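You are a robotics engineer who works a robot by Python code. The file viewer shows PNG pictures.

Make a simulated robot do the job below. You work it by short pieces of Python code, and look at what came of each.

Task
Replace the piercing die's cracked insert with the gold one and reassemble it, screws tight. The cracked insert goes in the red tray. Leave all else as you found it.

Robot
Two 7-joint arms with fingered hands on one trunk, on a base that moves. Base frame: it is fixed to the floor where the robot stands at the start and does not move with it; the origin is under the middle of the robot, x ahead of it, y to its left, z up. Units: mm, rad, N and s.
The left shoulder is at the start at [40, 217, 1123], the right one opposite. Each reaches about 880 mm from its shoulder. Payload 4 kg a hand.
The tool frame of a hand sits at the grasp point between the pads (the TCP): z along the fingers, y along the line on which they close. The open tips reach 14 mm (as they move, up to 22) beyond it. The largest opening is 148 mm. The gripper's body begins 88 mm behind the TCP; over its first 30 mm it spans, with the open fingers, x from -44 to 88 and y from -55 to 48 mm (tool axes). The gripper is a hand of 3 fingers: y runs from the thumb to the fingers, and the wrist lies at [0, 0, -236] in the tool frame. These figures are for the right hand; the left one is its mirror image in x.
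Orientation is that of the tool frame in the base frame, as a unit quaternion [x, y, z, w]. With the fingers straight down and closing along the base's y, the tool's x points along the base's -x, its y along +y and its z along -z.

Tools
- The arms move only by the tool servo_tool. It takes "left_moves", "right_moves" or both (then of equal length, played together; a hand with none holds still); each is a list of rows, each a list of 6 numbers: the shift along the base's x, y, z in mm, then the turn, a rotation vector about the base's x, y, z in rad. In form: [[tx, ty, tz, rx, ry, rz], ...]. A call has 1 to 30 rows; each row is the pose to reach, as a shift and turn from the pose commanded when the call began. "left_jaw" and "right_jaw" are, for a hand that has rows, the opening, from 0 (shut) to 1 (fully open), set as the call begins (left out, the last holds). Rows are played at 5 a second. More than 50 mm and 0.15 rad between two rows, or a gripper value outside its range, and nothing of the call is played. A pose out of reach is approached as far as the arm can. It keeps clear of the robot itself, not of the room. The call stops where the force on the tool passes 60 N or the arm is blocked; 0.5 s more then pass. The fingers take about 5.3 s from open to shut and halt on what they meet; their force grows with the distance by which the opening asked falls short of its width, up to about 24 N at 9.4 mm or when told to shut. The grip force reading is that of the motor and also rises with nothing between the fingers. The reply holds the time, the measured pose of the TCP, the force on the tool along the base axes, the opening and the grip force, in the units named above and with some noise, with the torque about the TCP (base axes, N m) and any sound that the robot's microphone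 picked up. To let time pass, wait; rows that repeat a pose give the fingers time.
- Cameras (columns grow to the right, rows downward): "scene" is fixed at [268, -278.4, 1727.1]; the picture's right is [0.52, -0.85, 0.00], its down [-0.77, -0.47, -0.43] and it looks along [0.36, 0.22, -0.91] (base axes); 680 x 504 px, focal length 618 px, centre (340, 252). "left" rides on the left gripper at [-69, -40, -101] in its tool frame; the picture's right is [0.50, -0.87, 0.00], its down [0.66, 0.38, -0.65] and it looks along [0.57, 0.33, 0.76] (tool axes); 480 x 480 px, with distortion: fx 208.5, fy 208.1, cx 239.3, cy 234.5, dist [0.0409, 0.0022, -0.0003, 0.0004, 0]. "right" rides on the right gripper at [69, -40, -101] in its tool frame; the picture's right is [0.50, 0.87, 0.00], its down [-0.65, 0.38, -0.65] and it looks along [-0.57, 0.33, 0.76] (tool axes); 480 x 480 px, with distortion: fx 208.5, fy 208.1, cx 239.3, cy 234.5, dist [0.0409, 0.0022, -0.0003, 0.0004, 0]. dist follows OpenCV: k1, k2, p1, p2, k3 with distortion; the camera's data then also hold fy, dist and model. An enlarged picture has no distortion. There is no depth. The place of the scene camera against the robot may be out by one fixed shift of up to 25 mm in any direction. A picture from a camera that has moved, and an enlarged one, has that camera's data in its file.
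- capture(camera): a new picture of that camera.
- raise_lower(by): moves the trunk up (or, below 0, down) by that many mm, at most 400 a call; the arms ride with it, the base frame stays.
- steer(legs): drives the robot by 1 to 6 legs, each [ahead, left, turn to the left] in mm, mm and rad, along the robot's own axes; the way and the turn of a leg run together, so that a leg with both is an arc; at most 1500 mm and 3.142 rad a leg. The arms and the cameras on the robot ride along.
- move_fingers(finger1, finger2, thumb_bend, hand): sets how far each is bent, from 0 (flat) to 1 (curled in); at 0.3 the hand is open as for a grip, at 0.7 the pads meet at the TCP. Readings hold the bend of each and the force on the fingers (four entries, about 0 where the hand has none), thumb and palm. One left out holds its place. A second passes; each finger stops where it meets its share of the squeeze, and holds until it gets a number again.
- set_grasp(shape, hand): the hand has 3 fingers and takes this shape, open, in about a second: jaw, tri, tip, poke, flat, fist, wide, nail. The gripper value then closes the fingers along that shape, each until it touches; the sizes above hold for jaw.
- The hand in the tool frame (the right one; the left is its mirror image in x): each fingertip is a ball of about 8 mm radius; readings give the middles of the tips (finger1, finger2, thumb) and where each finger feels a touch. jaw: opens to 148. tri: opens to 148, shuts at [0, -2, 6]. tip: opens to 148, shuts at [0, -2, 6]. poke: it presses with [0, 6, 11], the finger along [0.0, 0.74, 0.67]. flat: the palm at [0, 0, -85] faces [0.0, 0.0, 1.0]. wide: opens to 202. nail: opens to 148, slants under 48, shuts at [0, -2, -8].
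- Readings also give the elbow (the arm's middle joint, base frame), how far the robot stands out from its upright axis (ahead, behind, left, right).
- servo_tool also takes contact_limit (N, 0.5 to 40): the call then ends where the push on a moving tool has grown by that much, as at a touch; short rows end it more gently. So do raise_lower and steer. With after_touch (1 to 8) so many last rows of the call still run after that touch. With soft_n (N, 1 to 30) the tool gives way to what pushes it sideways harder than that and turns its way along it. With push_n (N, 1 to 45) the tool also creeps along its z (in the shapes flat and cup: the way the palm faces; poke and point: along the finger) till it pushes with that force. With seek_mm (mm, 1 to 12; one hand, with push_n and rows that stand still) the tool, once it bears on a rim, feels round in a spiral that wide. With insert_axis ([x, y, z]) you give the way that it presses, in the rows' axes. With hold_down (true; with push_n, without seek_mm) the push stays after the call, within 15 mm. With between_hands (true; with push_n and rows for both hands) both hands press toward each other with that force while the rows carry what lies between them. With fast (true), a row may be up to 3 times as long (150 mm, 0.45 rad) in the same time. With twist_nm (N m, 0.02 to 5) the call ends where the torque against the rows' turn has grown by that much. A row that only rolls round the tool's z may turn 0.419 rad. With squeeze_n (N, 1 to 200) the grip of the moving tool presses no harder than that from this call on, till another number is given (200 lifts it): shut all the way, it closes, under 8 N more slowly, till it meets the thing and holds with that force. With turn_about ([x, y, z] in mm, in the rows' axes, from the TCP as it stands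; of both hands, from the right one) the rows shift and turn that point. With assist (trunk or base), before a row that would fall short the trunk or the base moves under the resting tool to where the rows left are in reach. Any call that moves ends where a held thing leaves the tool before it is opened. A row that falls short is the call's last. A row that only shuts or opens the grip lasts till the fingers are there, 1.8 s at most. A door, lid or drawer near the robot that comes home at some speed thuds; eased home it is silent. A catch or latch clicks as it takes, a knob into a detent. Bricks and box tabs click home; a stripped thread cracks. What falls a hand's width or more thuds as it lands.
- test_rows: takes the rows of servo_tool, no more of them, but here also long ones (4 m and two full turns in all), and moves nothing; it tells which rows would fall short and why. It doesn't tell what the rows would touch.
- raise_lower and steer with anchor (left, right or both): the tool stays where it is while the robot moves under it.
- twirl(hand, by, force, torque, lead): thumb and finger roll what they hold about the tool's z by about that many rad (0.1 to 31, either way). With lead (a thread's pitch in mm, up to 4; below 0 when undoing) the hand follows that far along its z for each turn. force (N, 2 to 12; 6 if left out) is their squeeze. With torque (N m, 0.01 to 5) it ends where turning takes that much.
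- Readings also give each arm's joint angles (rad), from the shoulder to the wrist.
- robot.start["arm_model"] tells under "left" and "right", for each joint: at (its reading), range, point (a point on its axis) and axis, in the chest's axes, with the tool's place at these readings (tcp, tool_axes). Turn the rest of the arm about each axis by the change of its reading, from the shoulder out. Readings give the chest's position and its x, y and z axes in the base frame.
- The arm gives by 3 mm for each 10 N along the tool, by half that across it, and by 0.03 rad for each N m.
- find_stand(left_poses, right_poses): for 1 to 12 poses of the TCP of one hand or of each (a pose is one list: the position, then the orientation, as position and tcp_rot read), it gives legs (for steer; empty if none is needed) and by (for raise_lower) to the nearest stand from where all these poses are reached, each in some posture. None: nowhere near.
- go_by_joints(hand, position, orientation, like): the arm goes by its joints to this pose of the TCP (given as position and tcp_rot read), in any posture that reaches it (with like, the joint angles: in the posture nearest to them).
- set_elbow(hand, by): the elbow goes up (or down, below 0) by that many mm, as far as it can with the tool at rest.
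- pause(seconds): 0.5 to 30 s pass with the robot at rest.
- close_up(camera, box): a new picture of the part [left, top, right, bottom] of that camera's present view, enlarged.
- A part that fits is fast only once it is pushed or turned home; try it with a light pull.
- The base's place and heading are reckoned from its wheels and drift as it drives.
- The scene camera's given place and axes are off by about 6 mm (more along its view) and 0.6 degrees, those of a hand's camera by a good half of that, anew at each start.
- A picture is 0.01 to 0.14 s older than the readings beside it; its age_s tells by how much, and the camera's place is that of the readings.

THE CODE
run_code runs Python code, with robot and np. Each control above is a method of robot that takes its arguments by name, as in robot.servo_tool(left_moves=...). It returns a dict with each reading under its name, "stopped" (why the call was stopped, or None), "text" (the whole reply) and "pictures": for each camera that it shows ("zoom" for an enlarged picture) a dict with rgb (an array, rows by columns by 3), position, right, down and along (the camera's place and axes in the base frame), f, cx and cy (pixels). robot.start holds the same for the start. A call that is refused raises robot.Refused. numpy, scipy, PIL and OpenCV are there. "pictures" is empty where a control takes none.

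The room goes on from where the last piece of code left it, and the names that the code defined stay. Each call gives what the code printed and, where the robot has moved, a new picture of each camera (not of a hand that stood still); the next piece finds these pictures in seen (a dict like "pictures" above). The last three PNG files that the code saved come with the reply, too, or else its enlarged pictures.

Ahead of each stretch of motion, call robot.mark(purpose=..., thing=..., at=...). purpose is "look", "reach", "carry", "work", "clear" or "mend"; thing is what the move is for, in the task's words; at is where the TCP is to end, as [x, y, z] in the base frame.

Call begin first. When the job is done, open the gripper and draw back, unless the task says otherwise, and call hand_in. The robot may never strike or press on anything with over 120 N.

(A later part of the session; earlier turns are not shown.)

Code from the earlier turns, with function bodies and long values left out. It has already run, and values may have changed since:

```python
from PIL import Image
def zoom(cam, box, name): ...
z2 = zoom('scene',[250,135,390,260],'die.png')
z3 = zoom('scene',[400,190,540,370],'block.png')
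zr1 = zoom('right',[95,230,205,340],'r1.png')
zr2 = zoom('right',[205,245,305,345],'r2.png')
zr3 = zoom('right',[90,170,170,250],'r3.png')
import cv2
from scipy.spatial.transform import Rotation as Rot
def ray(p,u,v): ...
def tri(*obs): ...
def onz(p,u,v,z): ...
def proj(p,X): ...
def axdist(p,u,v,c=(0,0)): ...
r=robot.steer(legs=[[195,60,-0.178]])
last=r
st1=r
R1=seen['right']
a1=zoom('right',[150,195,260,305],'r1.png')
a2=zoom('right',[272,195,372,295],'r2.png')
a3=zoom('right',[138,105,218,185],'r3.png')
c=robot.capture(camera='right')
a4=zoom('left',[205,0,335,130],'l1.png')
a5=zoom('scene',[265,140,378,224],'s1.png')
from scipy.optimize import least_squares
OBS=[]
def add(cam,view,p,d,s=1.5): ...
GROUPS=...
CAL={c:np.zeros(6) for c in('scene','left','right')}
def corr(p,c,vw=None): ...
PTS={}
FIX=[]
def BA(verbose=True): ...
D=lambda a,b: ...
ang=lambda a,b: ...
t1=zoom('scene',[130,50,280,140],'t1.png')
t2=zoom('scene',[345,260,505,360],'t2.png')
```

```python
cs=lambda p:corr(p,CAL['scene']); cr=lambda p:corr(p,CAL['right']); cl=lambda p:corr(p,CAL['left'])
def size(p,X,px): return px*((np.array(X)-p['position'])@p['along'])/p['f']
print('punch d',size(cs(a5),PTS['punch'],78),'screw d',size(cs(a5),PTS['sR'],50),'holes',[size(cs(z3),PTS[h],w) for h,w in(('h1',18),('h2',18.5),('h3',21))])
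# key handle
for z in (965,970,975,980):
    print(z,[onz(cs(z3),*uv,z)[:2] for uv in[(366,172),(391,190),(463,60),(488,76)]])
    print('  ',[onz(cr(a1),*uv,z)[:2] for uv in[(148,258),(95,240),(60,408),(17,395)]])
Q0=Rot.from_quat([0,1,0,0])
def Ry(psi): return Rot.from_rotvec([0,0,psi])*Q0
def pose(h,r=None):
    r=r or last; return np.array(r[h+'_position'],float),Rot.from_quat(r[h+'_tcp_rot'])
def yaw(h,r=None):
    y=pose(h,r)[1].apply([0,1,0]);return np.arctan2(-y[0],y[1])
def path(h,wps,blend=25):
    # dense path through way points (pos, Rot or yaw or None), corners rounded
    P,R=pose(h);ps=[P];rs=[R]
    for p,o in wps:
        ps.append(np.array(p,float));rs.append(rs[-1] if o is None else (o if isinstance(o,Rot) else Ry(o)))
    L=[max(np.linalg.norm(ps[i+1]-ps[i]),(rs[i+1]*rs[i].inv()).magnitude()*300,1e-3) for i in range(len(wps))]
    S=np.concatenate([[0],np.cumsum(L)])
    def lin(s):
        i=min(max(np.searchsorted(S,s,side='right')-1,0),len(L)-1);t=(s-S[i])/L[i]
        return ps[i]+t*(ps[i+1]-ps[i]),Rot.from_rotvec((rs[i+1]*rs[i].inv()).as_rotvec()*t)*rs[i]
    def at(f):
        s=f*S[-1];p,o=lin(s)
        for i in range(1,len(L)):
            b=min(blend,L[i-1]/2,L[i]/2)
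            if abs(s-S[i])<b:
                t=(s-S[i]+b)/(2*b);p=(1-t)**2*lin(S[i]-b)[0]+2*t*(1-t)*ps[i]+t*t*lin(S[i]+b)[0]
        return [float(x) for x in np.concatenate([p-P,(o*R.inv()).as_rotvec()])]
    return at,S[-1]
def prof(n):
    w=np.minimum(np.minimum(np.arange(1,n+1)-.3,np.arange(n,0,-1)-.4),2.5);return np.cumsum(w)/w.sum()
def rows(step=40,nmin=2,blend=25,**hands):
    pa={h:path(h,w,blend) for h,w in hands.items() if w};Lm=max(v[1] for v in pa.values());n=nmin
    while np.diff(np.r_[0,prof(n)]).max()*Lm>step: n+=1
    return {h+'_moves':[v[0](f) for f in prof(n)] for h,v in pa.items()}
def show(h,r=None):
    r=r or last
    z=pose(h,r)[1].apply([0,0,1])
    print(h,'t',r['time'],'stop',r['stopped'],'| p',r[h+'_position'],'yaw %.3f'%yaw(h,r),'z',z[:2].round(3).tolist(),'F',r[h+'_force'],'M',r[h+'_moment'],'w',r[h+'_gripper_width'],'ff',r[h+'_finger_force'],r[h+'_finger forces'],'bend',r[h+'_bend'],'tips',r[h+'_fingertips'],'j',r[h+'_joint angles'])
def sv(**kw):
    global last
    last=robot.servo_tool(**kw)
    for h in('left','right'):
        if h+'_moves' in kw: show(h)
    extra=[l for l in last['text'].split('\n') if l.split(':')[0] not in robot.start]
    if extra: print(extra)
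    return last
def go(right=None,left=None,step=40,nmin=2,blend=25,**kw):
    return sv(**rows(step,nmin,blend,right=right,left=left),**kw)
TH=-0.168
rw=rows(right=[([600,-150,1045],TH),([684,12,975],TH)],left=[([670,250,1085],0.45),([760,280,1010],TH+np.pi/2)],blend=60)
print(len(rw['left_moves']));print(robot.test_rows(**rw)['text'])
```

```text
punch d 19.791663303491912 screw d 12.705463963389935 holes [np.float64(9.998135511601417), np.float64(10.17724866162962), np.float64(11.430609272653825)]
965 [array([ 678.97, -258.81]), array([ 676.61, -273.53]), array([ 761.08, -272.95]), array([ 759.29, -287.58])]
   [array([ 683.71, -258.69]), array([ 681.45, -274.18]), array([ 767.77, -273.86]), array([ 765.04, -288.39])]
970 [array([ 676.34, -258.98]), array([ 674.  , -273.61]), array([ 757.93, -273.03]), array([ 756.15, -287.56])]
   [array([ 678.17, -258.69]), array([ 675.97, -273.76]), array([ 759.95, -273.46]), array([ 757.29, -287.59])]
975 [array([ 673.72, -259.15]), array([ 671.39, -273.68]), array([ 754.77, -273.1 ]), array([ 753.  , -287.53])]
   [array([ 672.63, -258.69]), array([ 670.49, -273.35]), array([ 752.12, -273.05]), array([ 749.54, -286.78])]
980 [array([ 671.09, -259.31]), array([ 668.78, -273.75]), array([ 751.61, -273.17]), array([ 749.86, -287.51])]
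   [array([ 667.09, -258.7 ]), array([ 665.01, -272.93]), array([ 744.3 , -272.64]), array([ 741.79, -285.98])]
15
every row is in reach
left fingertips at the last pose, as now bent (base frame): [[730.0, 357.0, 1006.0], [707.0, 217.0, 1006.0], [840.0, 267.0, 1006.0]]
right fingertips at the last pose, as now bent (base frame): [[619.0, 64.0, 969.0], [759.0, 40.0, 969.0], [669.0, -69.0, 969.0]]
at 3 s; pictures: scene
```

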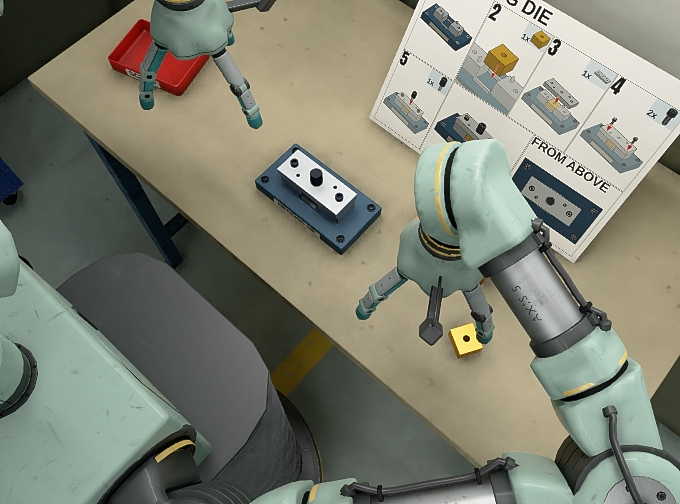

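```python
robot.mark(purpose="reach", thing="punch", at=[684,12,932])
sv(**rw,right_jaw=0.33)
def zat(cam,X,name,half=40):
    p=robot.capture(camera=cam)['pictures'][cam];u,v=proj(corr(p,CAL[cam]),X)
    W,H=(680,504) if cam=='scene' else (480,480);hx=half*W/H
    u=min(max(u,hx),W-hx);v=min(max(v,half),H-half)
    return zoom(cam,[int(round(u-hx)),int(round(v-half)),int(round(u+hx)),int(round(v+half))],name)
b1=zat('right',PTS['punch']-[0,0,15],'r1.png',75)
b2=zat('left',PTS['punch']-[0,0,20],'l1.png',45)
for n in ['punch','sL','sR','dL','dR','pnl','pfl','pfr','pnr']: print(n,proj(cr(b1),PTS[n]),proj(cl(b2),PTS[n]))
```

```text
left t 6.9 stop None | p [759.4, 279.6, 1012.6] yaw 1.407 z [-0.002, -0.004] F [0.1, -0.2, 0.2] M [0.02, 0.0, 0.04] w 148.1 ff 0.0 [0.0, 0.0, 0.1, 0.0, 0.1, 0.0] bend [0.3, 0.3, 0.3] tips [[-71.0, 40.1, 6.3], [70.6, 42.2, 5.7], [-0.2, -83.0, 5.2]] j [1.82, 0.911, -1.541, 1.597, -2.213, 2.243, -0.086]
right t 6.9 stop None | p [682.6, 11.5, 974.7] yaw -0.170 z [-0.004, 0.0] F [-0.4, 0.1, -0.1] M [0.03, -0.01, 0.0] w 47.5 ff 0.1 [0.1, 0.0, 0.1, 0.0, 0.0, 0.0] bend [0.57, 0.57, 0.57] tips [[27.7, 16.2, 6.6], [-27.6, 16.1, 5.5], [-0.6, -31.8, 6.6]] j [1.656, 0.061, -1.396, 1.459, -2.276, 2.19, 2.203]
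["left joints allow a turn about the tool's z of: [2.967, -3.491]", "right joints allow a turn about the tool's z of: [1.047, -5.236]"]
punch [239.04 266.08] [253.82 297.61]
sL [388.18 311.76] [191.49 180.94]
sR [ 64.13 141.75] [284.41 312.68]
dL [355.3  237.21] [173.35 197.55]
dR [121.3  201.83] [293.91 261.55]
pnl [480.84 253.2 ] [ 95.4  158.34]
pfl [375.15 372.68] [245.12 110.76]
pfr [-19.65 181.33] [355.87 293.99]
pnr [42.21 -7.42] [227.36 326.41]
at 7 s; pictures: scene, right, left, r1.png, l1.png
```

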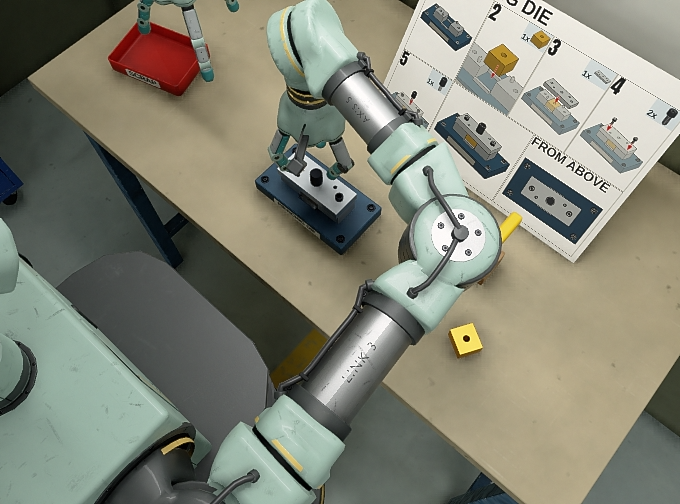

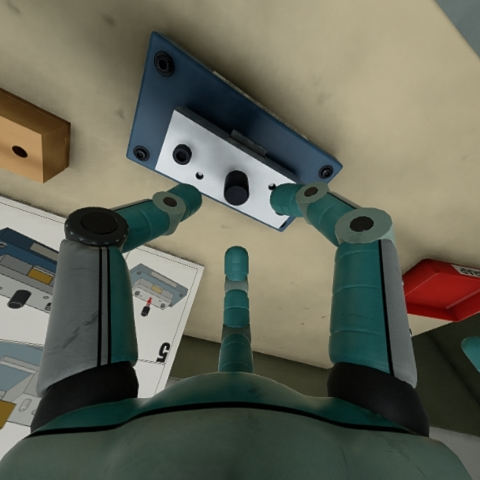

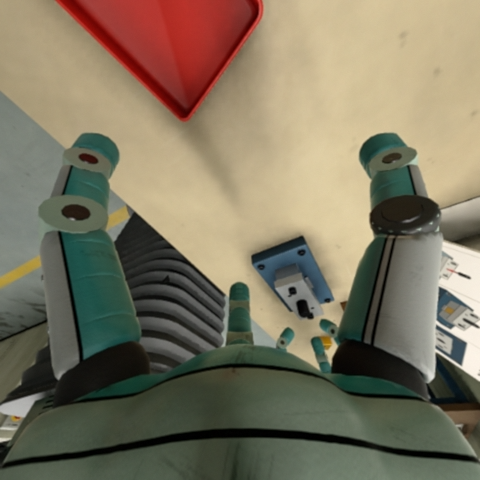

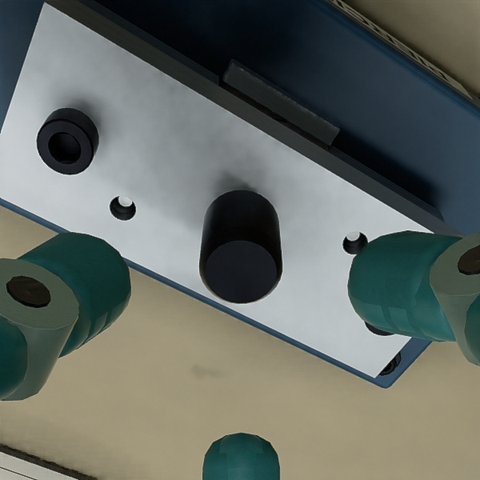

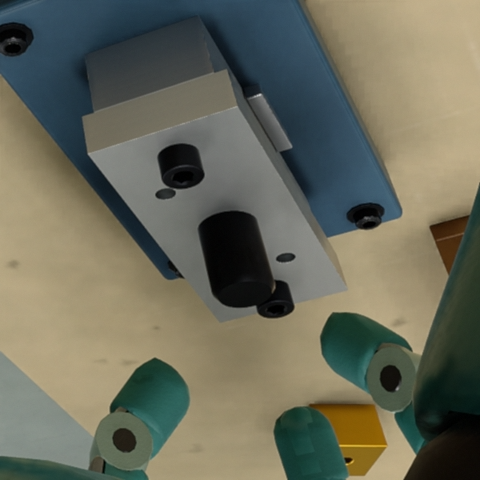

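```python
st2=last
add('right','R2',b1,{'punch':(241,271),'sR':(65,147),'dL':(355,243),'dR':(122.5,207.5),'pfl':(376,378),'pnr':(43.5,0)})
add('left','L2',b2,{'punch':(245,292),'sL':(183,176),'sR':(277,308),'dL':(165.5,193.5),'dR':(286,257.5),'pnl':(87,153),'pfl':(237,105),'pfr':(347,290),'pnr':(220,322)})
V=BA()
R=pose('right')[1];P=pose('right')[0]
for t in last['right_fingertips']: print(P+R.apply(t),proj(corr(b2,CAL['left'],V['L2']),P+R.apply(t)),proj(cr(b1),P+R.apply(t)))
def bright(p,name,g=0.5,crop=None,scale=1):
    a=(255*(p['rgb']/255.)**g).astype(np.uint8);im=Image.fromarray(a)
    if crop: im=im.crop(crop)
    if scale!=1: im=im.resize((int(im.width*scale),int(im.height*scale)),Image.BICUBIC)
    im.save(name)
b3=zat('right',PTS['sR'],'r1.png',20);bright(b3,'r1.png')
b4=zoom('right',[0,80,110,190],'r2.png')
for i in range(4):
    p=robot.capture(camera='right')['pictures']['right'];print(p['position'],p['along'].tolist())
```

```text
rms 0.3108551602213229 []
bfl [ 759.49 -153.98  887.44] [1.92 1.91 2.49]
bfr [ 736.08 -291.5   887.43] [2.08 2.13 2.49]
bnl [ 710.78 -145.54  887.43] [1.73 1.82 2.48]
bnlb [ 711.44 -145.81  847.3 ] [1.97 1.85 2.72]
bnr [ 687.78 -283.49  887.43] [1.9  2.08 2.49]
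bnrb [ 688.64 -283.31  847.29] [2.12 2.12 2.72]
cfr [705.85 -74.76 875.24] [1.58 1.68 2.36]
cnl [660.57  99.42 875.26] [1.13 1.38 2.36]
cnr [632.75 -62.07 875.25] [1.41 1.65 2.36]
dL [676.99  42.89 909.73] [1.13 1.43 2.2 ]
dR [688.81 -18.28 909.71] [1.24 1.55 2.21]
g1 [ 591.55 -275.7   869.9 ] [1.75 2.03 2.67]
g1b [ 591.59 -275.67  847.31] [1.78 2.05 2.72]
g2 [ 617.77 -298.65  869.89] [1.87 2.11 2.67]
g3 [ 591.98 -328.06  869.87] [1.85 2.22 2.67]
g4 [ 565.7  -304.77  869.9 ] [1.76 2.12 2.67]
g4b [ 565.82 -305.02  847.31] [1.79 2.15 2.72]
gh [ 591.76 -301.92  869.88] [1.8  2.12 2.67]
h1 [ 733.13 -164.22  887.42] [1.83 1.85 2.49]
h2 [ 727.59 -196.99  887.43] [1.87 1.9  2.49]
h3 [ 721.32 -232.34  887.43] [1.91 1.96 2.49]
h4 [ 714.45 -273.87  887.43] [2.04 2.07 2.49]
pfl [716.92  69.61 909.7 ] [1.14 1.38 2.21]
pfr [695.62 -52.96 909.72] [1.33 1.62 2.21]
pnl [669.39  77.37 909.64] [1.07 1.35 2.21]
pnr [648.58 -44.9  909.69] [1.25 1.61 2.21]
punch [683.14  12.37 933.2 ] [1.19 1.5  2.19]
sL [690.97  58.94 917.44] [1.11 1.4  2.21]
sR [675.06 -33.97 917.43] [1.25 1.59 2.21]
scene [ 8.31 -3.11 -9.12] [-3.69 -2.53  1.41] [5.55 6.05 3.49] [5.99 5.57 3.27]
left [ 0.77  0.13 -3.07] [ 0.9   2.61 -1.77] [1.3  1.54 2.  ] [3.35 3.65 3.72]
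right [ 2.08 -2.43 -0.54] [-1.35  2.43  0.45] [1.63 1.76 1.91] [2.99 3.17 3.21]
L1 [0.09 0.01 0.05] [ 0.04 -0.29  0.15]
L2 [ 0.1  -0.09  0.04] [-0.26 -0.23  0.33]
R0 [-3.97 -0.54  0.15] [ 0.06 -0.37  1.99]
R1 [0.13 0.14 0.02] [ 0.64 -0.51 -0.05]
R2 [-0.26 -0.04 -0.19] [-0.25  0.81  0.12]
[658.02  32.16 968.2 ] [164.54 405.14] [388.65 286.24]
[712.51  22.69 969.08] [352.72 365.11] [238.71 470.41]
[677.78 -19.94 968.11] [305.43 443.48] [ 82.86 288.54]
[ 609.3  -15.5 1075. ] [0.6101, 0.2274, -0.7589]
[ 609.3  -15.5 1075. ] [0.6101, 0.2274, -0.7589]
[ 609.3  -15.5 1075. ] [0.6101, 0.2274, -0.7589]
[ 609.3  -15.5 1075. ] [0.6101, 0.2274, -0.7589]
at 7 s; pictures: r1.png, r2.png
```

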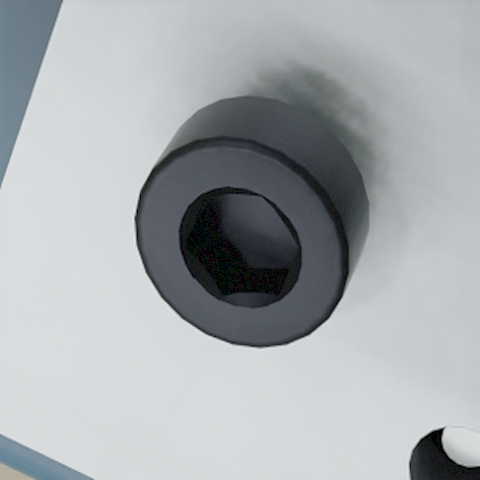

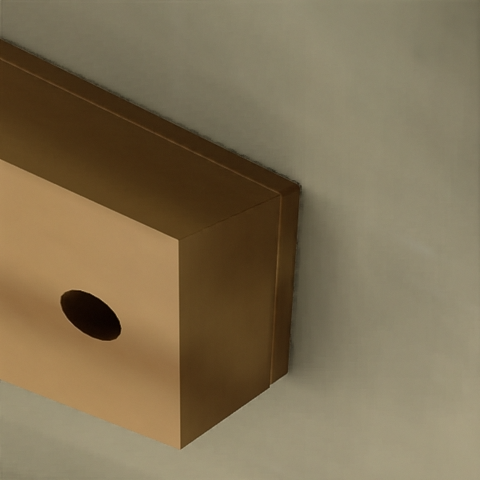

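```python
add('right','R2',b4,{'h1':(91,315),'bnl':(179,240),'bfl':(181,449)})
def addtips(cam,view,p,h,d,s=3):
    P,R=pose(h)
    for i,uv in d.items():
        n='tip%s%d_%.1f'%(h[0],i,last['time']);X=P+R.apply(last[h+'_fingertips'][i])
        if n not in PTS: PTS[n]=X;FIX.append((n,X,0.3))
        add(cam,view,p,{n:uv},s)
addtips('right','R2',b1,'right',{0:(393,284),1:(241.5,470),2:(87,284)})
addtips('left','L2',b2,'right',{0:(160,396),1:(354,348),2:(303,436)},8)
go(right=[([683.1,12.3,930.5],TH)],step=15,right_jaw=0.24)
Z=[0,0,0,0,0,0]
sv(right_moves=[Z]*3,right_jaw=0,squeeze_n=15)
b5=zat('right',PTS['punch']-[0,0,12],'r1.png',50)
b6=zat('left',PTS['punch']-[0,0,12],'l1.png',30)
```

```text
right t 8.5 stop None | p [684.0, 11.6, 931.9] yaw -0.170 z [0.002, 0.004] F [-1.0, -0.5, 0.5] M [0.0, 0.02, -0.01] w 34.7 ff 0.1 [0.0, 0.1, 0.0, 0.0, 0.0, 0.1] bend [0.6, 0.6, 0.61] tips [[21.8, 13.8, 5.2], [-22.6, 12.6, 5.3], [1.3, -24.8, 6.2]] j [1.573, 0.07, -1.417, 1.492, -2.321, 2.128, 2.25]
["right joints allow a turn about the tool's z of: [1.047, -5.411]"]
right t 10.2 stop None | p [682.5, 11.8, 930.5] yaw -0.170 z [0.002, 0.002] F [-0.3, -1.2, 0.5] M [-0.03, 0.05, 0.02] w 15.1 ff 10.9 [9.0, 8.5, 0.1, 0.0, 10.9, 0.0] bend [0.66, 0.67, 0.66] tips [[13.6, 8.0, 7.0], [-12.6, 7.2, 4.9], [0.1, -15.3, 6.4]] j [1.571, 0.068, -1.419, 1.492, -2.321, 2.128, 2.251]
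['left_mean force: [0.17, -0.11, 0.03]', 'right_mean force: [-0.16, -0.75, 0.34]', 'right_touch: [[8.9, 5.2, 5.6], [-7.4, 4.0, 4.7], [0.5, -9.5, 6.3]]', "right joints allow a turn about the tool's z of: [1.047, -5.411]"]
at 10 s; pictures: scene, right, r1.png, l1.png
```

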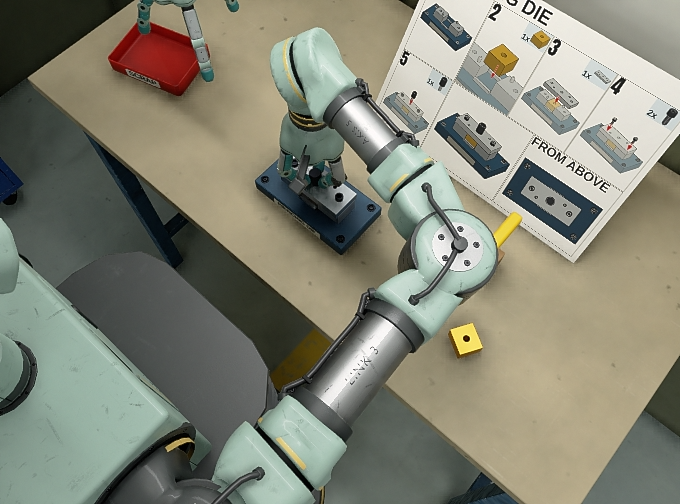

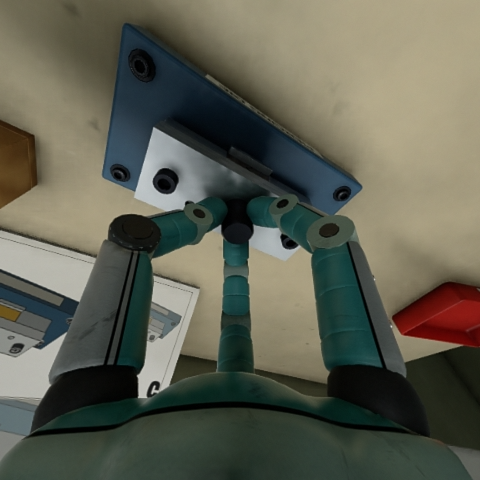

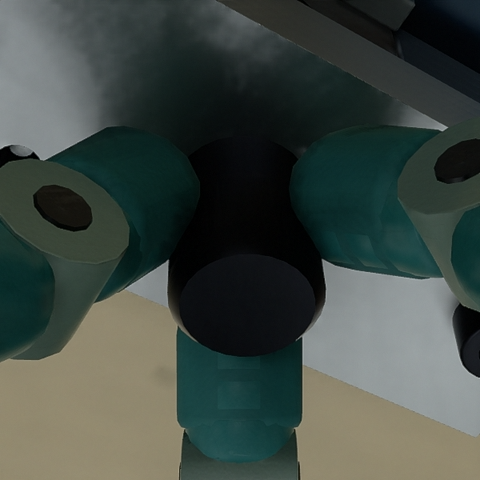

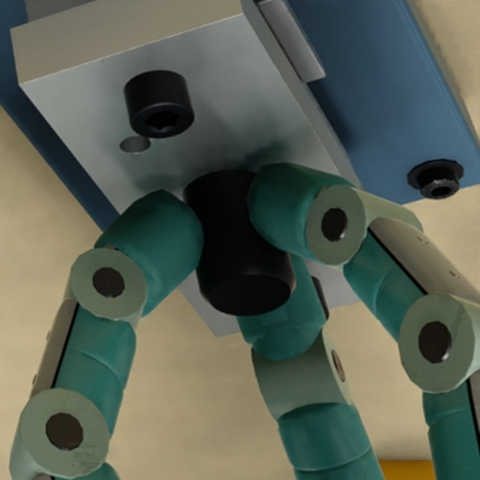

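```python
st3=last
add('right','R3',b5,{'punch':(247,305)},3)
addtips('right','R3',b5,'right',{},3)
P,R=pose('right')
def cap(o1,o2):
    def f(x):
        a=P+R.apply([x[0],x[1],x[2]]);b=P+R.apply([-x[0],x[1],x[2]])
        return np.r_[proj(cl(b6),a)-o1,proj(cl(b6),b)-o2]
    s=least_squares(f,[20,20,-10]);x=s.x;print(x,s.fun,'r',x[0]*.866+x[1]*.5,'w',-x[0]*.5+x[1]*.866)
cap((107,282),(334,224));cap((64,431),(435,342))
Rr=seen['right']
def cap2(o1,o2,l1,l2):
    def f(x):
        r,w,z=x;e=np.array([.866,.5,0]);n=np.array([.5,-.866,0]);k=np.array([0,0,z])
        a=P+R.apply(r*e+w*n+k);b=P+R.apply([w,-r,z]);c=r*e-w*n+k
        return np.r_[3*(proj(cr(Rr),a)-o1),3*(proj(cr(Rr),b)-o2),proj(cl(b6),P+R.apply(c))-l1,proj(cl(b6),P+R.apply(c*[-1,1,1]))-l2]
    s=least_squares(f,[30,10,-10]);print(s.x,s.fun)
cap2((283,204),(199,213),(107,282),(334,224));cap2((329,230),(131,229),(64,431),(435,342))
b7=zoom('left',[260,270,360,370],'l1.png')
b8=zoom('scene',[255,100,375,200],'s1.png')
```

```text
[23.85 25.98 -5.71] [ 0.34  1.26 -0.32 -1.2 ] r 33.64101599168728 w 10.5703692839951
[ 35.92  31.88 -35.75] [-0.04 -0.17  0.04  0.16] r 47.04492726065946 w 9.654041019492265
[28.26  1.06 -0.08] [-16.94  10.9  -20.96 -16.19  14.23  -0.97   8.16  -1.91]
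[ 47.12   6.88 -35.92] [ 3.54 -6.69 13.19 -3.61 -2.2   7.05 11.72  4.61]
at 10 s; pictures: l1.png, s1.png
```

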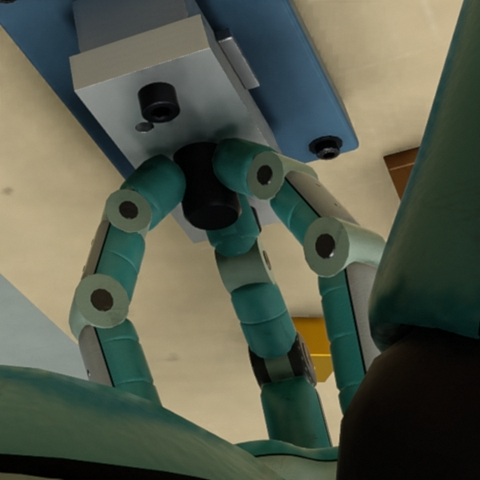

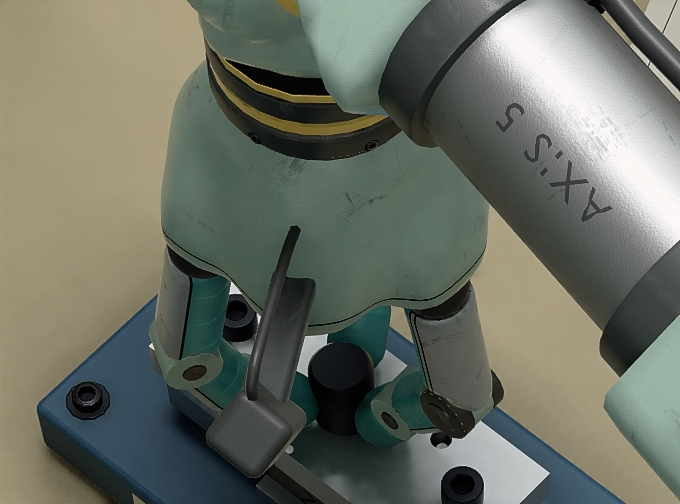

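```python
robot.mark(purpose="carry", thing="punch", at=[721,-232,910])
P,R=pose('right')
sv(right_moves=[[0,0,z,0,0,0] for z in (3,9,17,27,39,50,56)])
c1=zat('left',P+[0,0,20],'l1.png',40)
c2=zat('right',P+[0,0,25],'r1.png',45)
for psi in (TH-np.pi/3,):
    Rt=Rot.from_rotvec(-0.05*np.array([np.cos(TH),np.sin(TH),0]))*Ry(psi)
    rw=rows(right=[([725,-190,990],Rt),([721,-229,950],Rt),([721,-231,910],Rt)])
    print(robot.test_rows(**rw)['text'])
```

```text
right t 12.0 stop None | p [682.5, 11.9, 987.5] yaw -0.170 z [0.002, 0.004] F [-0.1, 0.1, 0.6] M [-0.01, -0.01, 0.03] w 15.2 ff 14.8 [13.6, 12.1, 0.0, 0.1, 14.2, 0.0] bend [0.66, 0.67, 0.66] tips [[13.4, 8.4, 4.7], [-11.7, 7.6, 4.3], [0.1, -15.3, 6.4]] j [1.67, 0.058, -1.377, 1.456, -2.286, 2.215, 2.187]
['right_touch: [[9.3, 5.3, 5.3], [-8.2, 3.7, 4.2], [1.4, -10.1, 6.6]]', "right joints allow a turn about the tool's z of: [1.047, -5.236]"]
every row is in reach
right fingertips at the last pose, as now bent (base frame): [[724.0, -216.0, 904.0], [732.0, -240.0, 905.0], [707.0, -236.0, 904.0]]
at 12 s; pictures: scene, right, l1.png, r1.png
```

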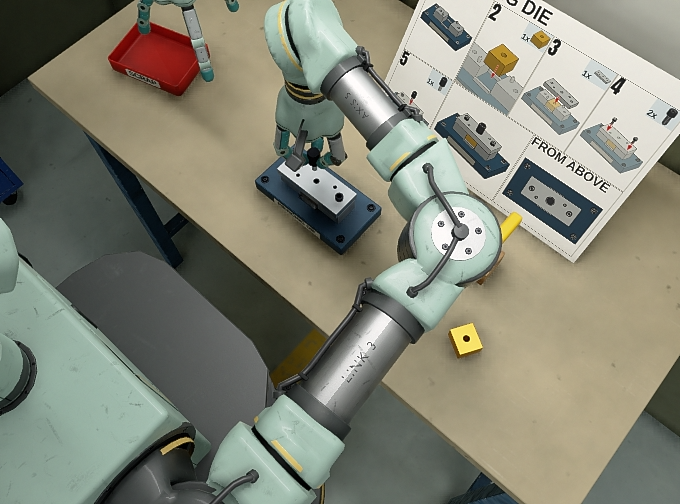

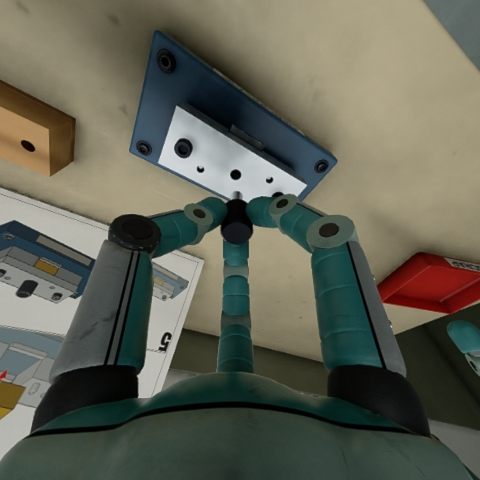

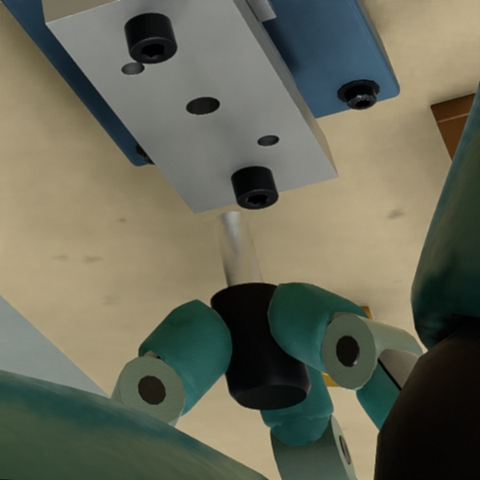

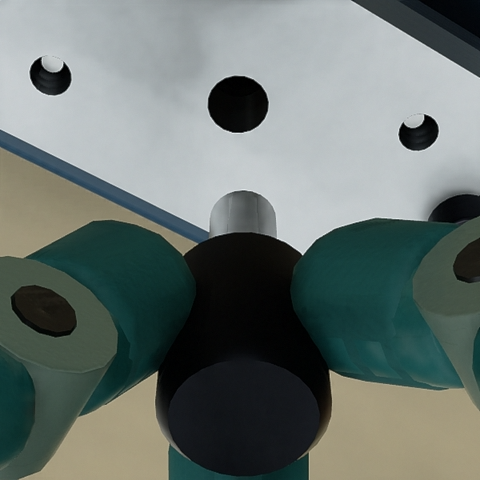

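```python
st4=last
add('right','R4',c2,{'ph':(238,104),'dR':(50.5,75),'dL':(418.5,132),'pt4':(243,418)},2)
add('left','L4',c1,{'ph':(203,105),'dL':(133,68),'dR':(268,140),'sL':(153,53),'sR':(257,200),'pfr':(337,177),'pnr':(194,213),'pt4':(270,397)})
V=BA(False)
P,R=pose('right')
top=tri((cr(c2),243,418),(cl(c1),270,397));tip=tri((cr(c2),243,217),(cl(c1),232,217))
print(top,tip,R.inv().apply(top[0]-P),R.inv().apply(tip[0]-P))
print('shank',size(cr(c2),tip[0],66),'hole',size(cr(c2),PTS['ph'],60.5))
for n in ('ph','punch','sL','sR','h1','h2','h3','h4'):print(n,PTS[n])
```

```text
rms 0.3548339474997561 []
scene [  7.12  -2.58 -10.42] [-2.45 -0.64  1.14] [4.95 5.44 2.66] [5.66 5.22 2.83]
left [ 1.22  0.78 -5.  ] [ 0.16  2.58 -1.9 ] [1.06 1.26 1.12] [2.88 3.25 2.78]
right [ 1.23 -2.04 -1.69] [-1.84  3.34  1.32] [0.69 0.67 1.14] [2.61 2.92 2.85]
L1 [0.14 0.04 0.05] [ 0.16 -0.5   0.16]
L2 [ 0.01 -0.19  0.11] [-0.07 -0.17 -0.03]
L4 [0.15 0.02 0.  ] [-0.47 -0.09  0.36]
R0 [-3.75 -0.41  0.25] [ 0.23 -0.42  1.86]
R1 [0.34 0.2  0.06] [ 0.78 -1.25  0.05]
R2 [0.12 0.11 0.01] [-0.21  0.28  0.02]
R3 [ 0.11 -0.68 -0.08] [-0.66 -0.04 -0.55]
R4 [-0.81  0.33 -0.14] [0.52 1.38 0.54]
(array([682.34,  12.33, 992.27]), [0.7, 0.7]) (array([684.22,  12.71, 946.32]), [0.6, 0.6]) [ 0.22  0.42 -4.77] [-1.48  0.92 41.19]
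shank 9.436907037799504 hole 10.052239934633674
ph [683.35  11.75 911.05]
punch [683.34  11.83 934.89]
sL [691.12  58.25 919.38]
sR [675.16 -34.58 919.35]
h1 [ 734.02 -164.63  888.07]
h2 [ 728.6  -197.36  888.05]
h3 [ 722.28 -232.79  888.05]
h4 [ 715.37 -274.43  888.05]
at 12 s; pictures: none, as the robot has not moved
```

```python
U=np.array([np.cos(TH),np.sin(TH),0]);Vv=np.array([-np.sin(TH),np.cos(TH),0]);K=np.array([0,0,1.])
ptip=np.array([-1.1,0.8,43.5])
Rt=Rot.from_rotvec(-0.04*U)*Ry(TH-np.pi/3)
tgt=PTS['h3']+K*20-Rt.apply(ptip)
print(tgt)
go(right=[(tgt+Vv*45+K*35,Rt),(tgt+Vv*1,Rt)],blend=30)
c3=zat('right',PTS['h3']+K*25,'r1.png',55)
c4=zat('scene',PTS['h3']+K*40,'s1.png',55)
c5=zat('left',PTS['h3']+K*40,'l1.png',30)
```

```text
[ 721.44 -230.33  951.49]
right t 15.7 stop None | p [723.4, -228.8, 951.1] yaw -1.211 z [-0.012, -0.042] F [-0.1, -0.8, -1.0] M [0.02, -0.01, 0.01] w 15.3 ff 15.2 [14.3, 11.8, 0.1, 0.0, 15.5, 0.0] bend [0.66, 0.67, 0.66] tips [[13.8, 7.8, 5.1], [-11.7, 7.6, 4.3], [0.1, -15.3, 6.4]] j [1.581, 0.497, -1.37, 1.438, -2.442, 2.278, 2.71]
['right_touch: [[10.1, 4.9, 5.1], [-8.0, 4.9, 4.9], [1.0, -9.9, 6.4]]', "right joints allow a turn about the tool's z of: [0.524, -5.934]"]
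at 16 s; pictures: scene, right, r1.png, s1.png, l1.png
```

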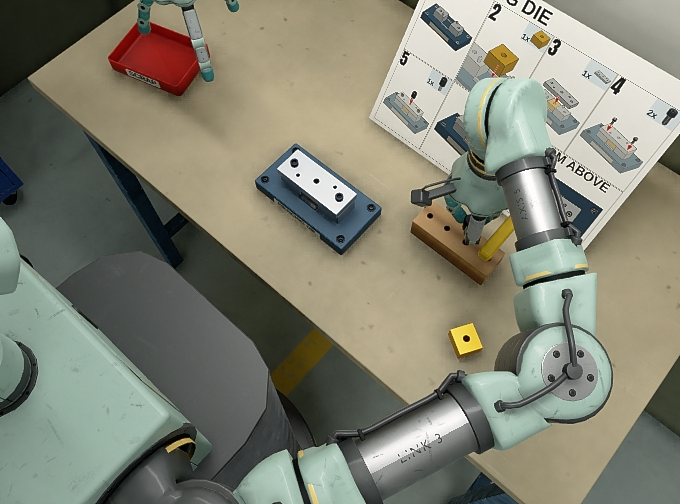

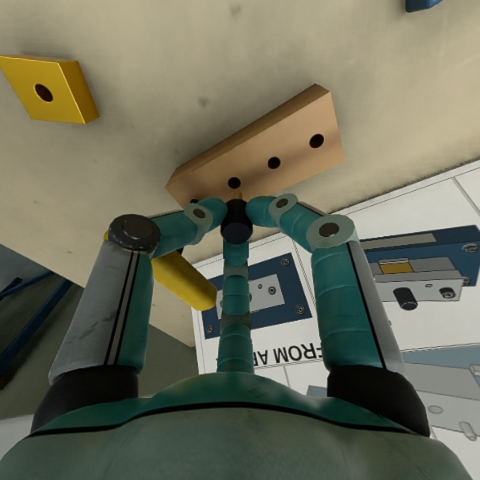

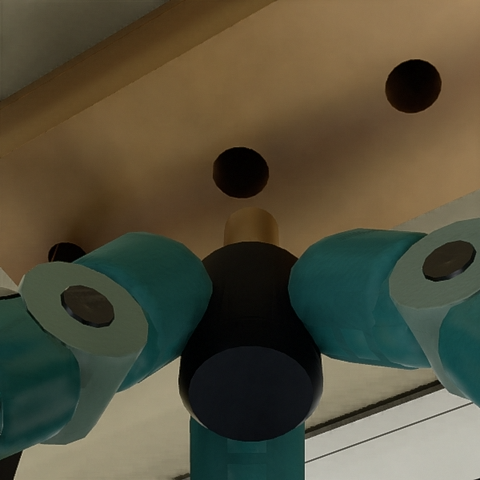

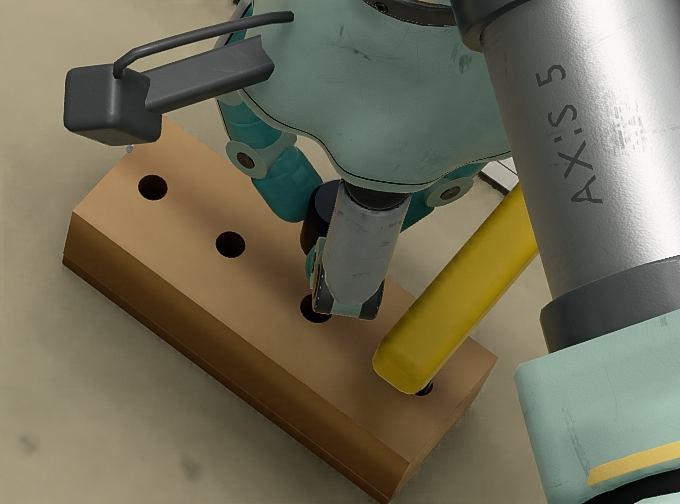

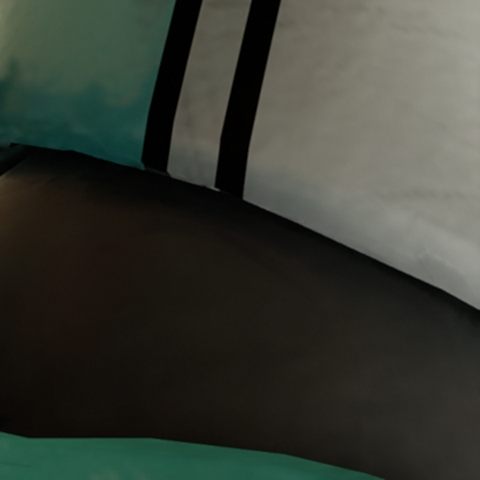

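```python
st5=last
c6=zoom('right',[0,35,110,145],'r1.png')
c7=zoom('right',[255,75,355,175],'r2.png')
def blob(p,uv,rad,thr=None):
    # centre and size of a dark hole near uv
    g=p['rgb'].astype(float).mean(2);u,v=int(uv[0]),int(uv[1]);x0,y0=max(u-rad,0),max(v-rad,0)
    w=cv2.GaussianBlur(g,(0,0),0.8)[y0:v+rad,x0:u+rad]
    if thr is None: thr=(np.percentile(w,5)+np.percentile(w,70))/2
    cn,_=cv2.findContours((w<thr).astype(np.uint8),cv2.RETR_EXTERNAL,cv2.CHAIN_APPROX_NONE)
    c=max(cn,key=lambda c:cv2.pointPolygonTest(c,(float(u-x0),float(v-y0)),True));(a,b),ax,_=cv2.fitEllipse(c)
    return (round(a+x0,1),round(b+y0,1)),np.round(ax,1)
print(blob(c3,(241,172),45),blob(c3,(413,86),45),proj(cr(c3),PTS['h3']),proj(cr(c3),PTS['h2']))
P,R=pose('right');print(proj(cr(c3),P+R.apply(ptip)),P+R.apply(ptip),onz(cr(c3),241,172,888.05),onz(cr(c3),413,86,888.05))
```

```text
((240.5, 172.2), array([50.1, 55.2])) ((412.8, 85.9), array([50.9, 56.5])) [245.36 168.06] [418.4   81.89]
[252.12 223.52] [ 724.   -231.4   907.66] [ 722.39 -234.    888.05] [ 728.64 -198.54  888.05]
at 16 s; pictures: r1.png, r2.png
```

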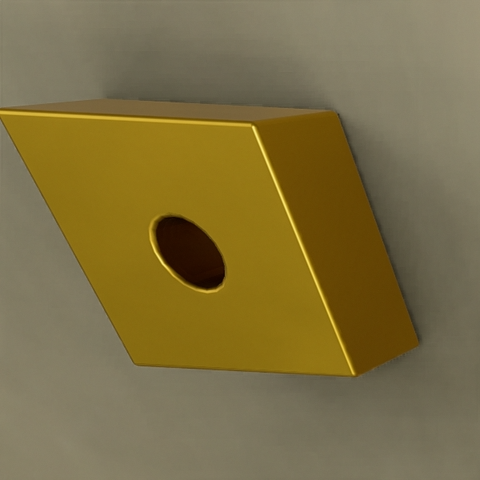

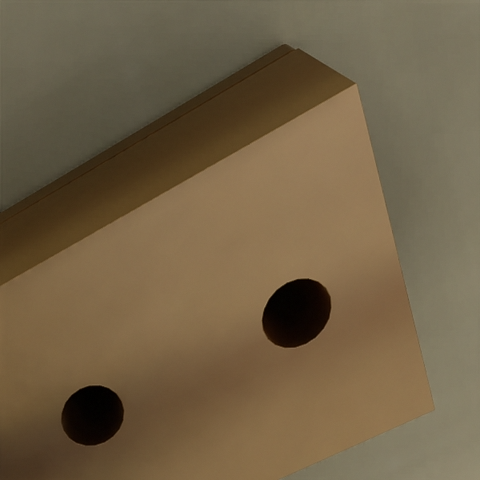

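```python
add('right','R5',c3,{'h3':(240.5,172.2),'h2':(412.8,85.9)})
add('right','R5',c6,{'gh':(188,252),'g1':(252,124),'g2':(355,376),'g3':(134,365),'g1b':(338,111)},2)
add('right','R5',c7,{'h1':blob(c7,(297,313),50)[0],'bnl':(357,84),'bfl':(435,410)})
V=BA(False)
for n in ('ph','sL','sR','h1','h2','h3','h4','gh','g1b'):print(n,PTS[n])
P,R=pose('right')
h=onz(cr(c3),240.5,172.2,PTS['h3'][2]);d=h-(P+R.apply(ptip));print(h,d)
assert np.linalg.norm(d[:2])<5
rw=[[d[0]*.7,d[1]*.7,-5,0,0,0],[d[0],d[1],-10,0,0,0]]+[[d[0],d[1],d[2]+k,0,0,0] for k in (5,1,-3)]+[[d[0]-.15,d[1]-.5,d[2]+k,0,0,0] for k in (-8,-13,-18,-23)]
sv(right_moves=rw,contact_limit=4)
c8=zat('right',PTS['h3']+K*15,'r1.png',55)
c9=zat('scene',PTS['h3']+K*40,'s1.png',55)
```

```text
rms 0.35988003020464726 []
scene [  6.84  -1.93 -12.07] [-2.13 -0.19  1.24] [4.84 5.38 2.03] [5.59 5.04 2.23]
left [ 1.2   0.75 -5.13] [-0.09  2.69 -1.53] [1.04 1.25 1.12] [2.85 3.13 2.7 ]
right [ 1.33 -2.22 -2.39] [-2.07  2.58  0.72] [0.6  0.64 0.84] [2.37 2.49 2.17]
L1 [0.11 0.03 0.06] [ 0.12 -0.4   0.15]
L2 [-0.   -0.18  0.1 ] [-0.05 -0.15 -0.04]
L4 [0.15 0.04 0.  ] [-0.46 -0.08  0.35]
R0 [-4.3  -0.21  0.21] [ 0.23 -0.39  0.8 ]
R1 [0.29 0.09 0.11] [ 0.69 -1.16 -0.56]
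R2 [0.26 0.17 0.01] [-0.3   0.01 -0.19]
R3 [ 0.16 -0.74 -0.06] [-0.69 -0.12 -0.6 ]
R4 [-0.67  0.34 -0.11] [0.56 1.17 0.49]
R5 [-0.06  0.25 -0.08] [0.33 0.17 1.  ]
ph [683.24  11.57 911.09]
sL [691.04  58.13 919.42]
sR [675.02 -34.84 919.39]
h1 [ 733.85 -165.2   888.28]
h2 [ 728.17 -197.89  888.26]
h3 [ 721.94 -233.44  888.26]
h4 [ 715.15 -275.08  888.25]
gh [ 591.92 -303.08  870.47]
g1b [ 591.73 -276.66  847.95]
[ 721.98 -233.86  888.26] [ -2.02  -2.47 -19.4 ]
right t 17.9 stop None | p [720.4, -230.8, 910.1] yaw -1.211 z [-0.01, -0.042] F [2.0, -1.0, 0.7] M [-0.03, -0.07, -0.02] w 15.3 ff 14.8 [14.3, 13.1, 0.0, 0.0, 15.2, 0.0] bend [0.66, 0.67, 0.66] tips [[13.8, 7.8, 5.1], [-11.7, 7.6, 4.3], [0.1, -15.3, 6.4]] j [1.489, 0.511, -1.339, 1.47, -2.492, 2.238, 2.738]
['right_touch: [[7.9, 5.3, 4.3], [-8.6, 4.2, 4.8], [0.9, -10.4, 6.8]]', "right joints allow a turn about the tool's z of: [0.524, -5.934]"]
at 18 s; pictures: scene, right, r1.png, s1.png
```

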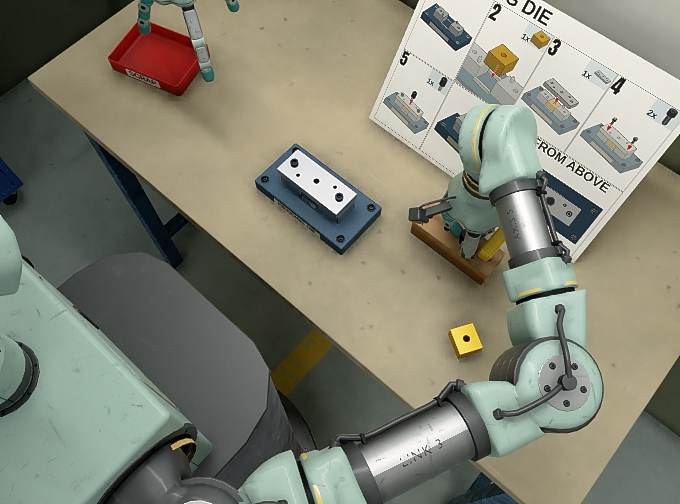

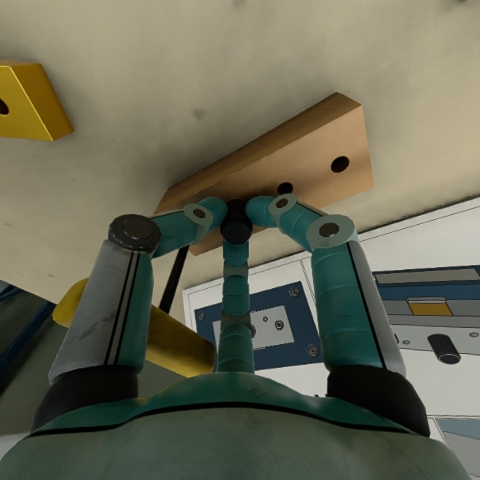

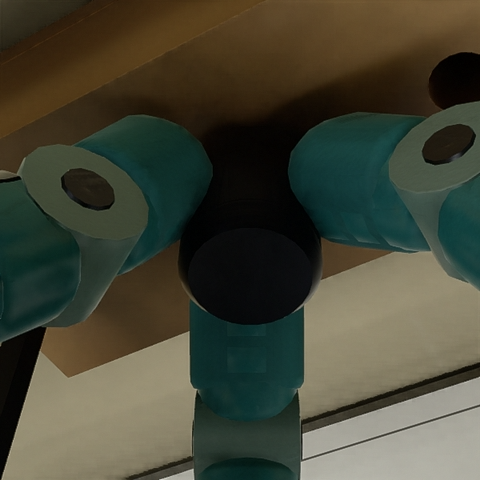

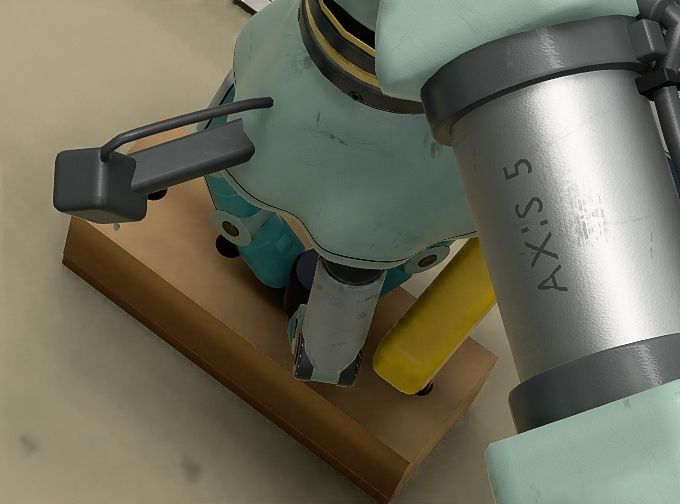

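```python
st_punch_park=last
P,R=pose('right')
robot.mark(purpose="clear", thing="punch", at=[722,-225,998])
ax=-R.apply([0,0,1])
sv(right_moves=[Z,Z]+[list(ax*s)+[0,0,0] for s in (5,18,40,65,88)],right_jaw=0.18)
robot.mark(purpose="reach", thing="hex key", at=[715,-275,972])
go(right=[([719,-250,1010],Ry(-0.7)),([715,-275,1000],Ry(-0.18))],right_jaw=0.49,squeeze_n=200)
d1=zat('right',[715,-275,960],'r1.png',75)
d2=zat('right',[715,-275,915],'r2.png',25)
bright(d2,'r2.png')
d3=zat('scene',[715,-275,950],'s1.png',55)
```

```text
right t 20.7 stop None | p [720.8, -226.9, 995.8] yaw -1.211 z [-0.012, -0.042] F [-0.2, -1.0, 0.0] M [0.01, 0.0, -0.01] w 25.9 ff 0.1 [0.1, 0.0, 0.0, 0.1, 0.0, 0.0] bend [0.63, 0.63, 0.64] tips [[18.7, 10.9, 6.0], [-18.6, 10.7, 5.6], [0.8, -20.0, 5.8]] j [1.677, 0.483, -1.379, 1.405, -2.426, 2.363, 2.649]
["right joints allow a turn about the tool's z of: [0.524, -5.76]"]
right t 23.1 stop None | p [715.6, -276.6, 1000.7] yaw -0.184 z [0.0, 0.004] F [0.3, 0.9, -0.3] M [-0.01, 0.02, -0.02] w 71.9 ff 0.0 [0.0, 0.0, 0.0, 0.0, 0.0, 0.1] bend [0.5, 0.5, 0.51] tips [[38.3, 22.2, 6.2], [-37.6, 21.6, 6.0], [0.0, -44.3, 6.0]] j [1.766, 0.604, -1.522, 1.401, -2.201, 2.178, 1.625]
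["right joints allow a turn about the tool's z of: [1.745, -4.712]"]
at 23 s; pictures: scene, right, r1.png, r2.png, s1.png
```

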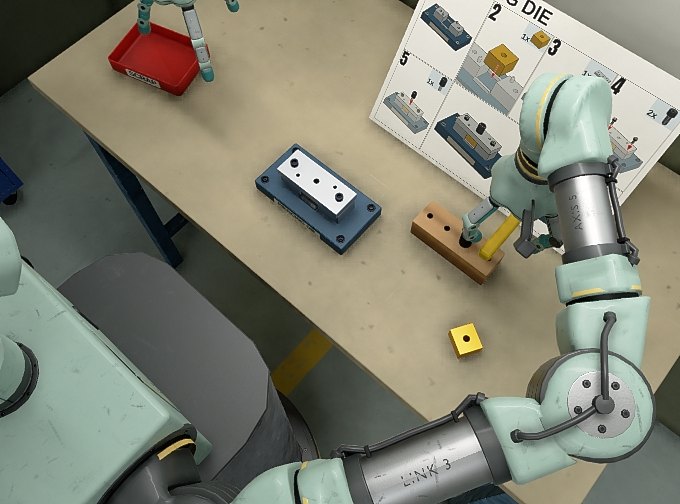

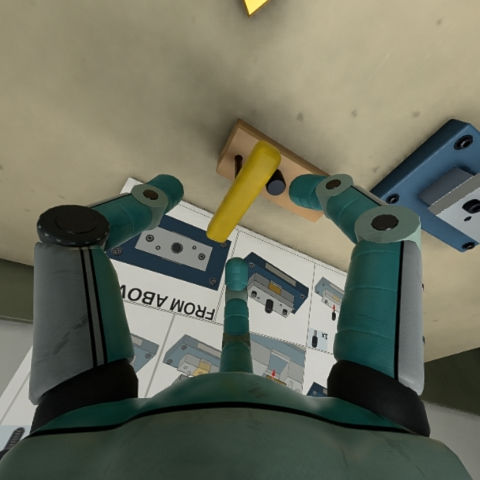

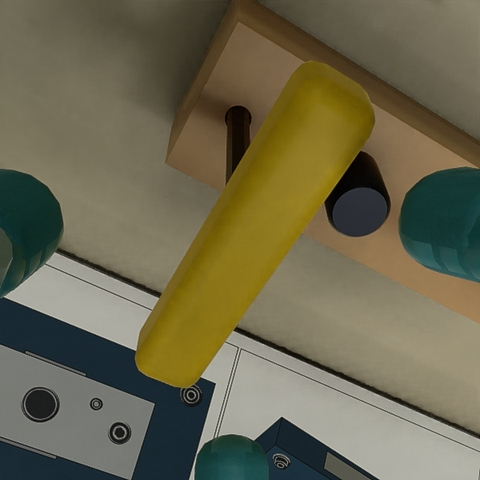

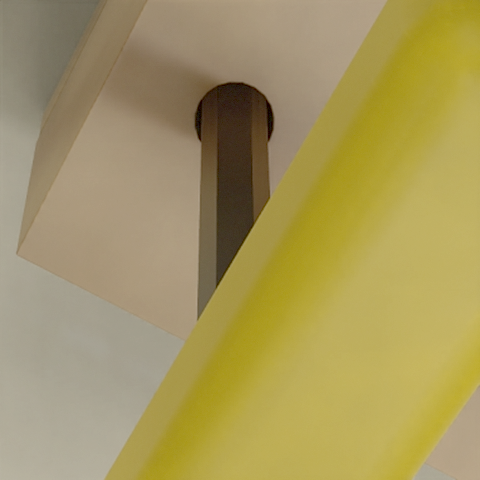

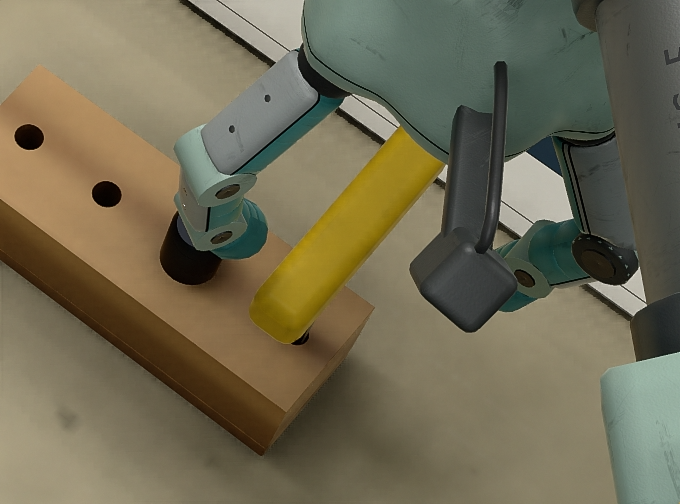

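```python
st6=last
add('right','R6',d2,{'h4':(234.5,120),'bfr':(17,255)},3)
add('right','R6',d1,{'bnr':(240,22),'pp':(357.5,211.5)})
addtips('right','R6',d1,'right',{1:(232,471)},3)
def ymask(p):
    h=cv2.cvtColor(p['rgb'],cv2.COLOR_RGB2HSV);m=((h[...,0]>20)&(h[...,0]<34)&(h[...,1]>150)&(h[...,2]>40)).astype(np.uint8)
    return cv2.morphologyEx(m,cv2.MORPH_OPEN,np.ones((3,3),np.uint8))
def comp(m,uv):
    n,l=cv2.connectedComponents(m);ys,xs=np.nonzero(l==l[uv[1],uv[0]]);return np.c_[xs,ys]
dirs=np.array([[np.cos(a),np.sin(a)] for a in np.linspace(0,2*np.pi,120,endpoint=False)])
sph=np.random.RandomState(0).randn(400,3);sph/=np.linalg.norm(sph,axis=1)[:,None]
def projN(p,X):
    d=X-p['position'];z=d@p['along'];return np.c_[p['cx']+p['f']*(d@p['right'])/z,p['cy']+p['f']*(d@p['down'])/z]
sil=[(cr(d1),comp(ymask(d1),(250,230))),(corr(a1,CAL['right'],V['R1']),comp(ymask(a1),(85,310))),(cs(z3),comp(ymask(z3),(425,130)))]
def f(x):
    c,a,hs,rr=x[:3],x[3],x[4:7],x[7]
    cor=np.array([[i,j,k] for i in(-1,1) for j in(-1,1) for k in(-1,1)])*(hs-rr)
    X=(Rot.from_rotvec([0,0,a]).apply(cor)[:,None]+rr*sph[None]).reshape(-1,3)+c
    return np.concatenate([(projN(p,X)@dirs.T).max(0)-(s@dirs.T).max(0)-.3 for p,s in sil])
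s=least_squares(f,[715,-275,966,-.18,43,8,8,4]);print(s.x.round(3).tolist(),s.fun.std())
print(onz(cr(d2),234.5,120,888.25),onz(cr(d1),357.5,211.5,912.2),size(cr(d2),PTS['h4'],79),size(cr(d2),PTS['h4'],67))
```

```text
[714.845, -275.38, 965.09, -0.17, 42.821, 8.953, 8.751, 5.139] 1.1655288943889106
[ 714.38 -275.9   888.25] [ 720.98 -234.17  912.2 ] 8.46369124145713 7.178067255413009
at 23 s; pictures: none, as the robot has not moved
```

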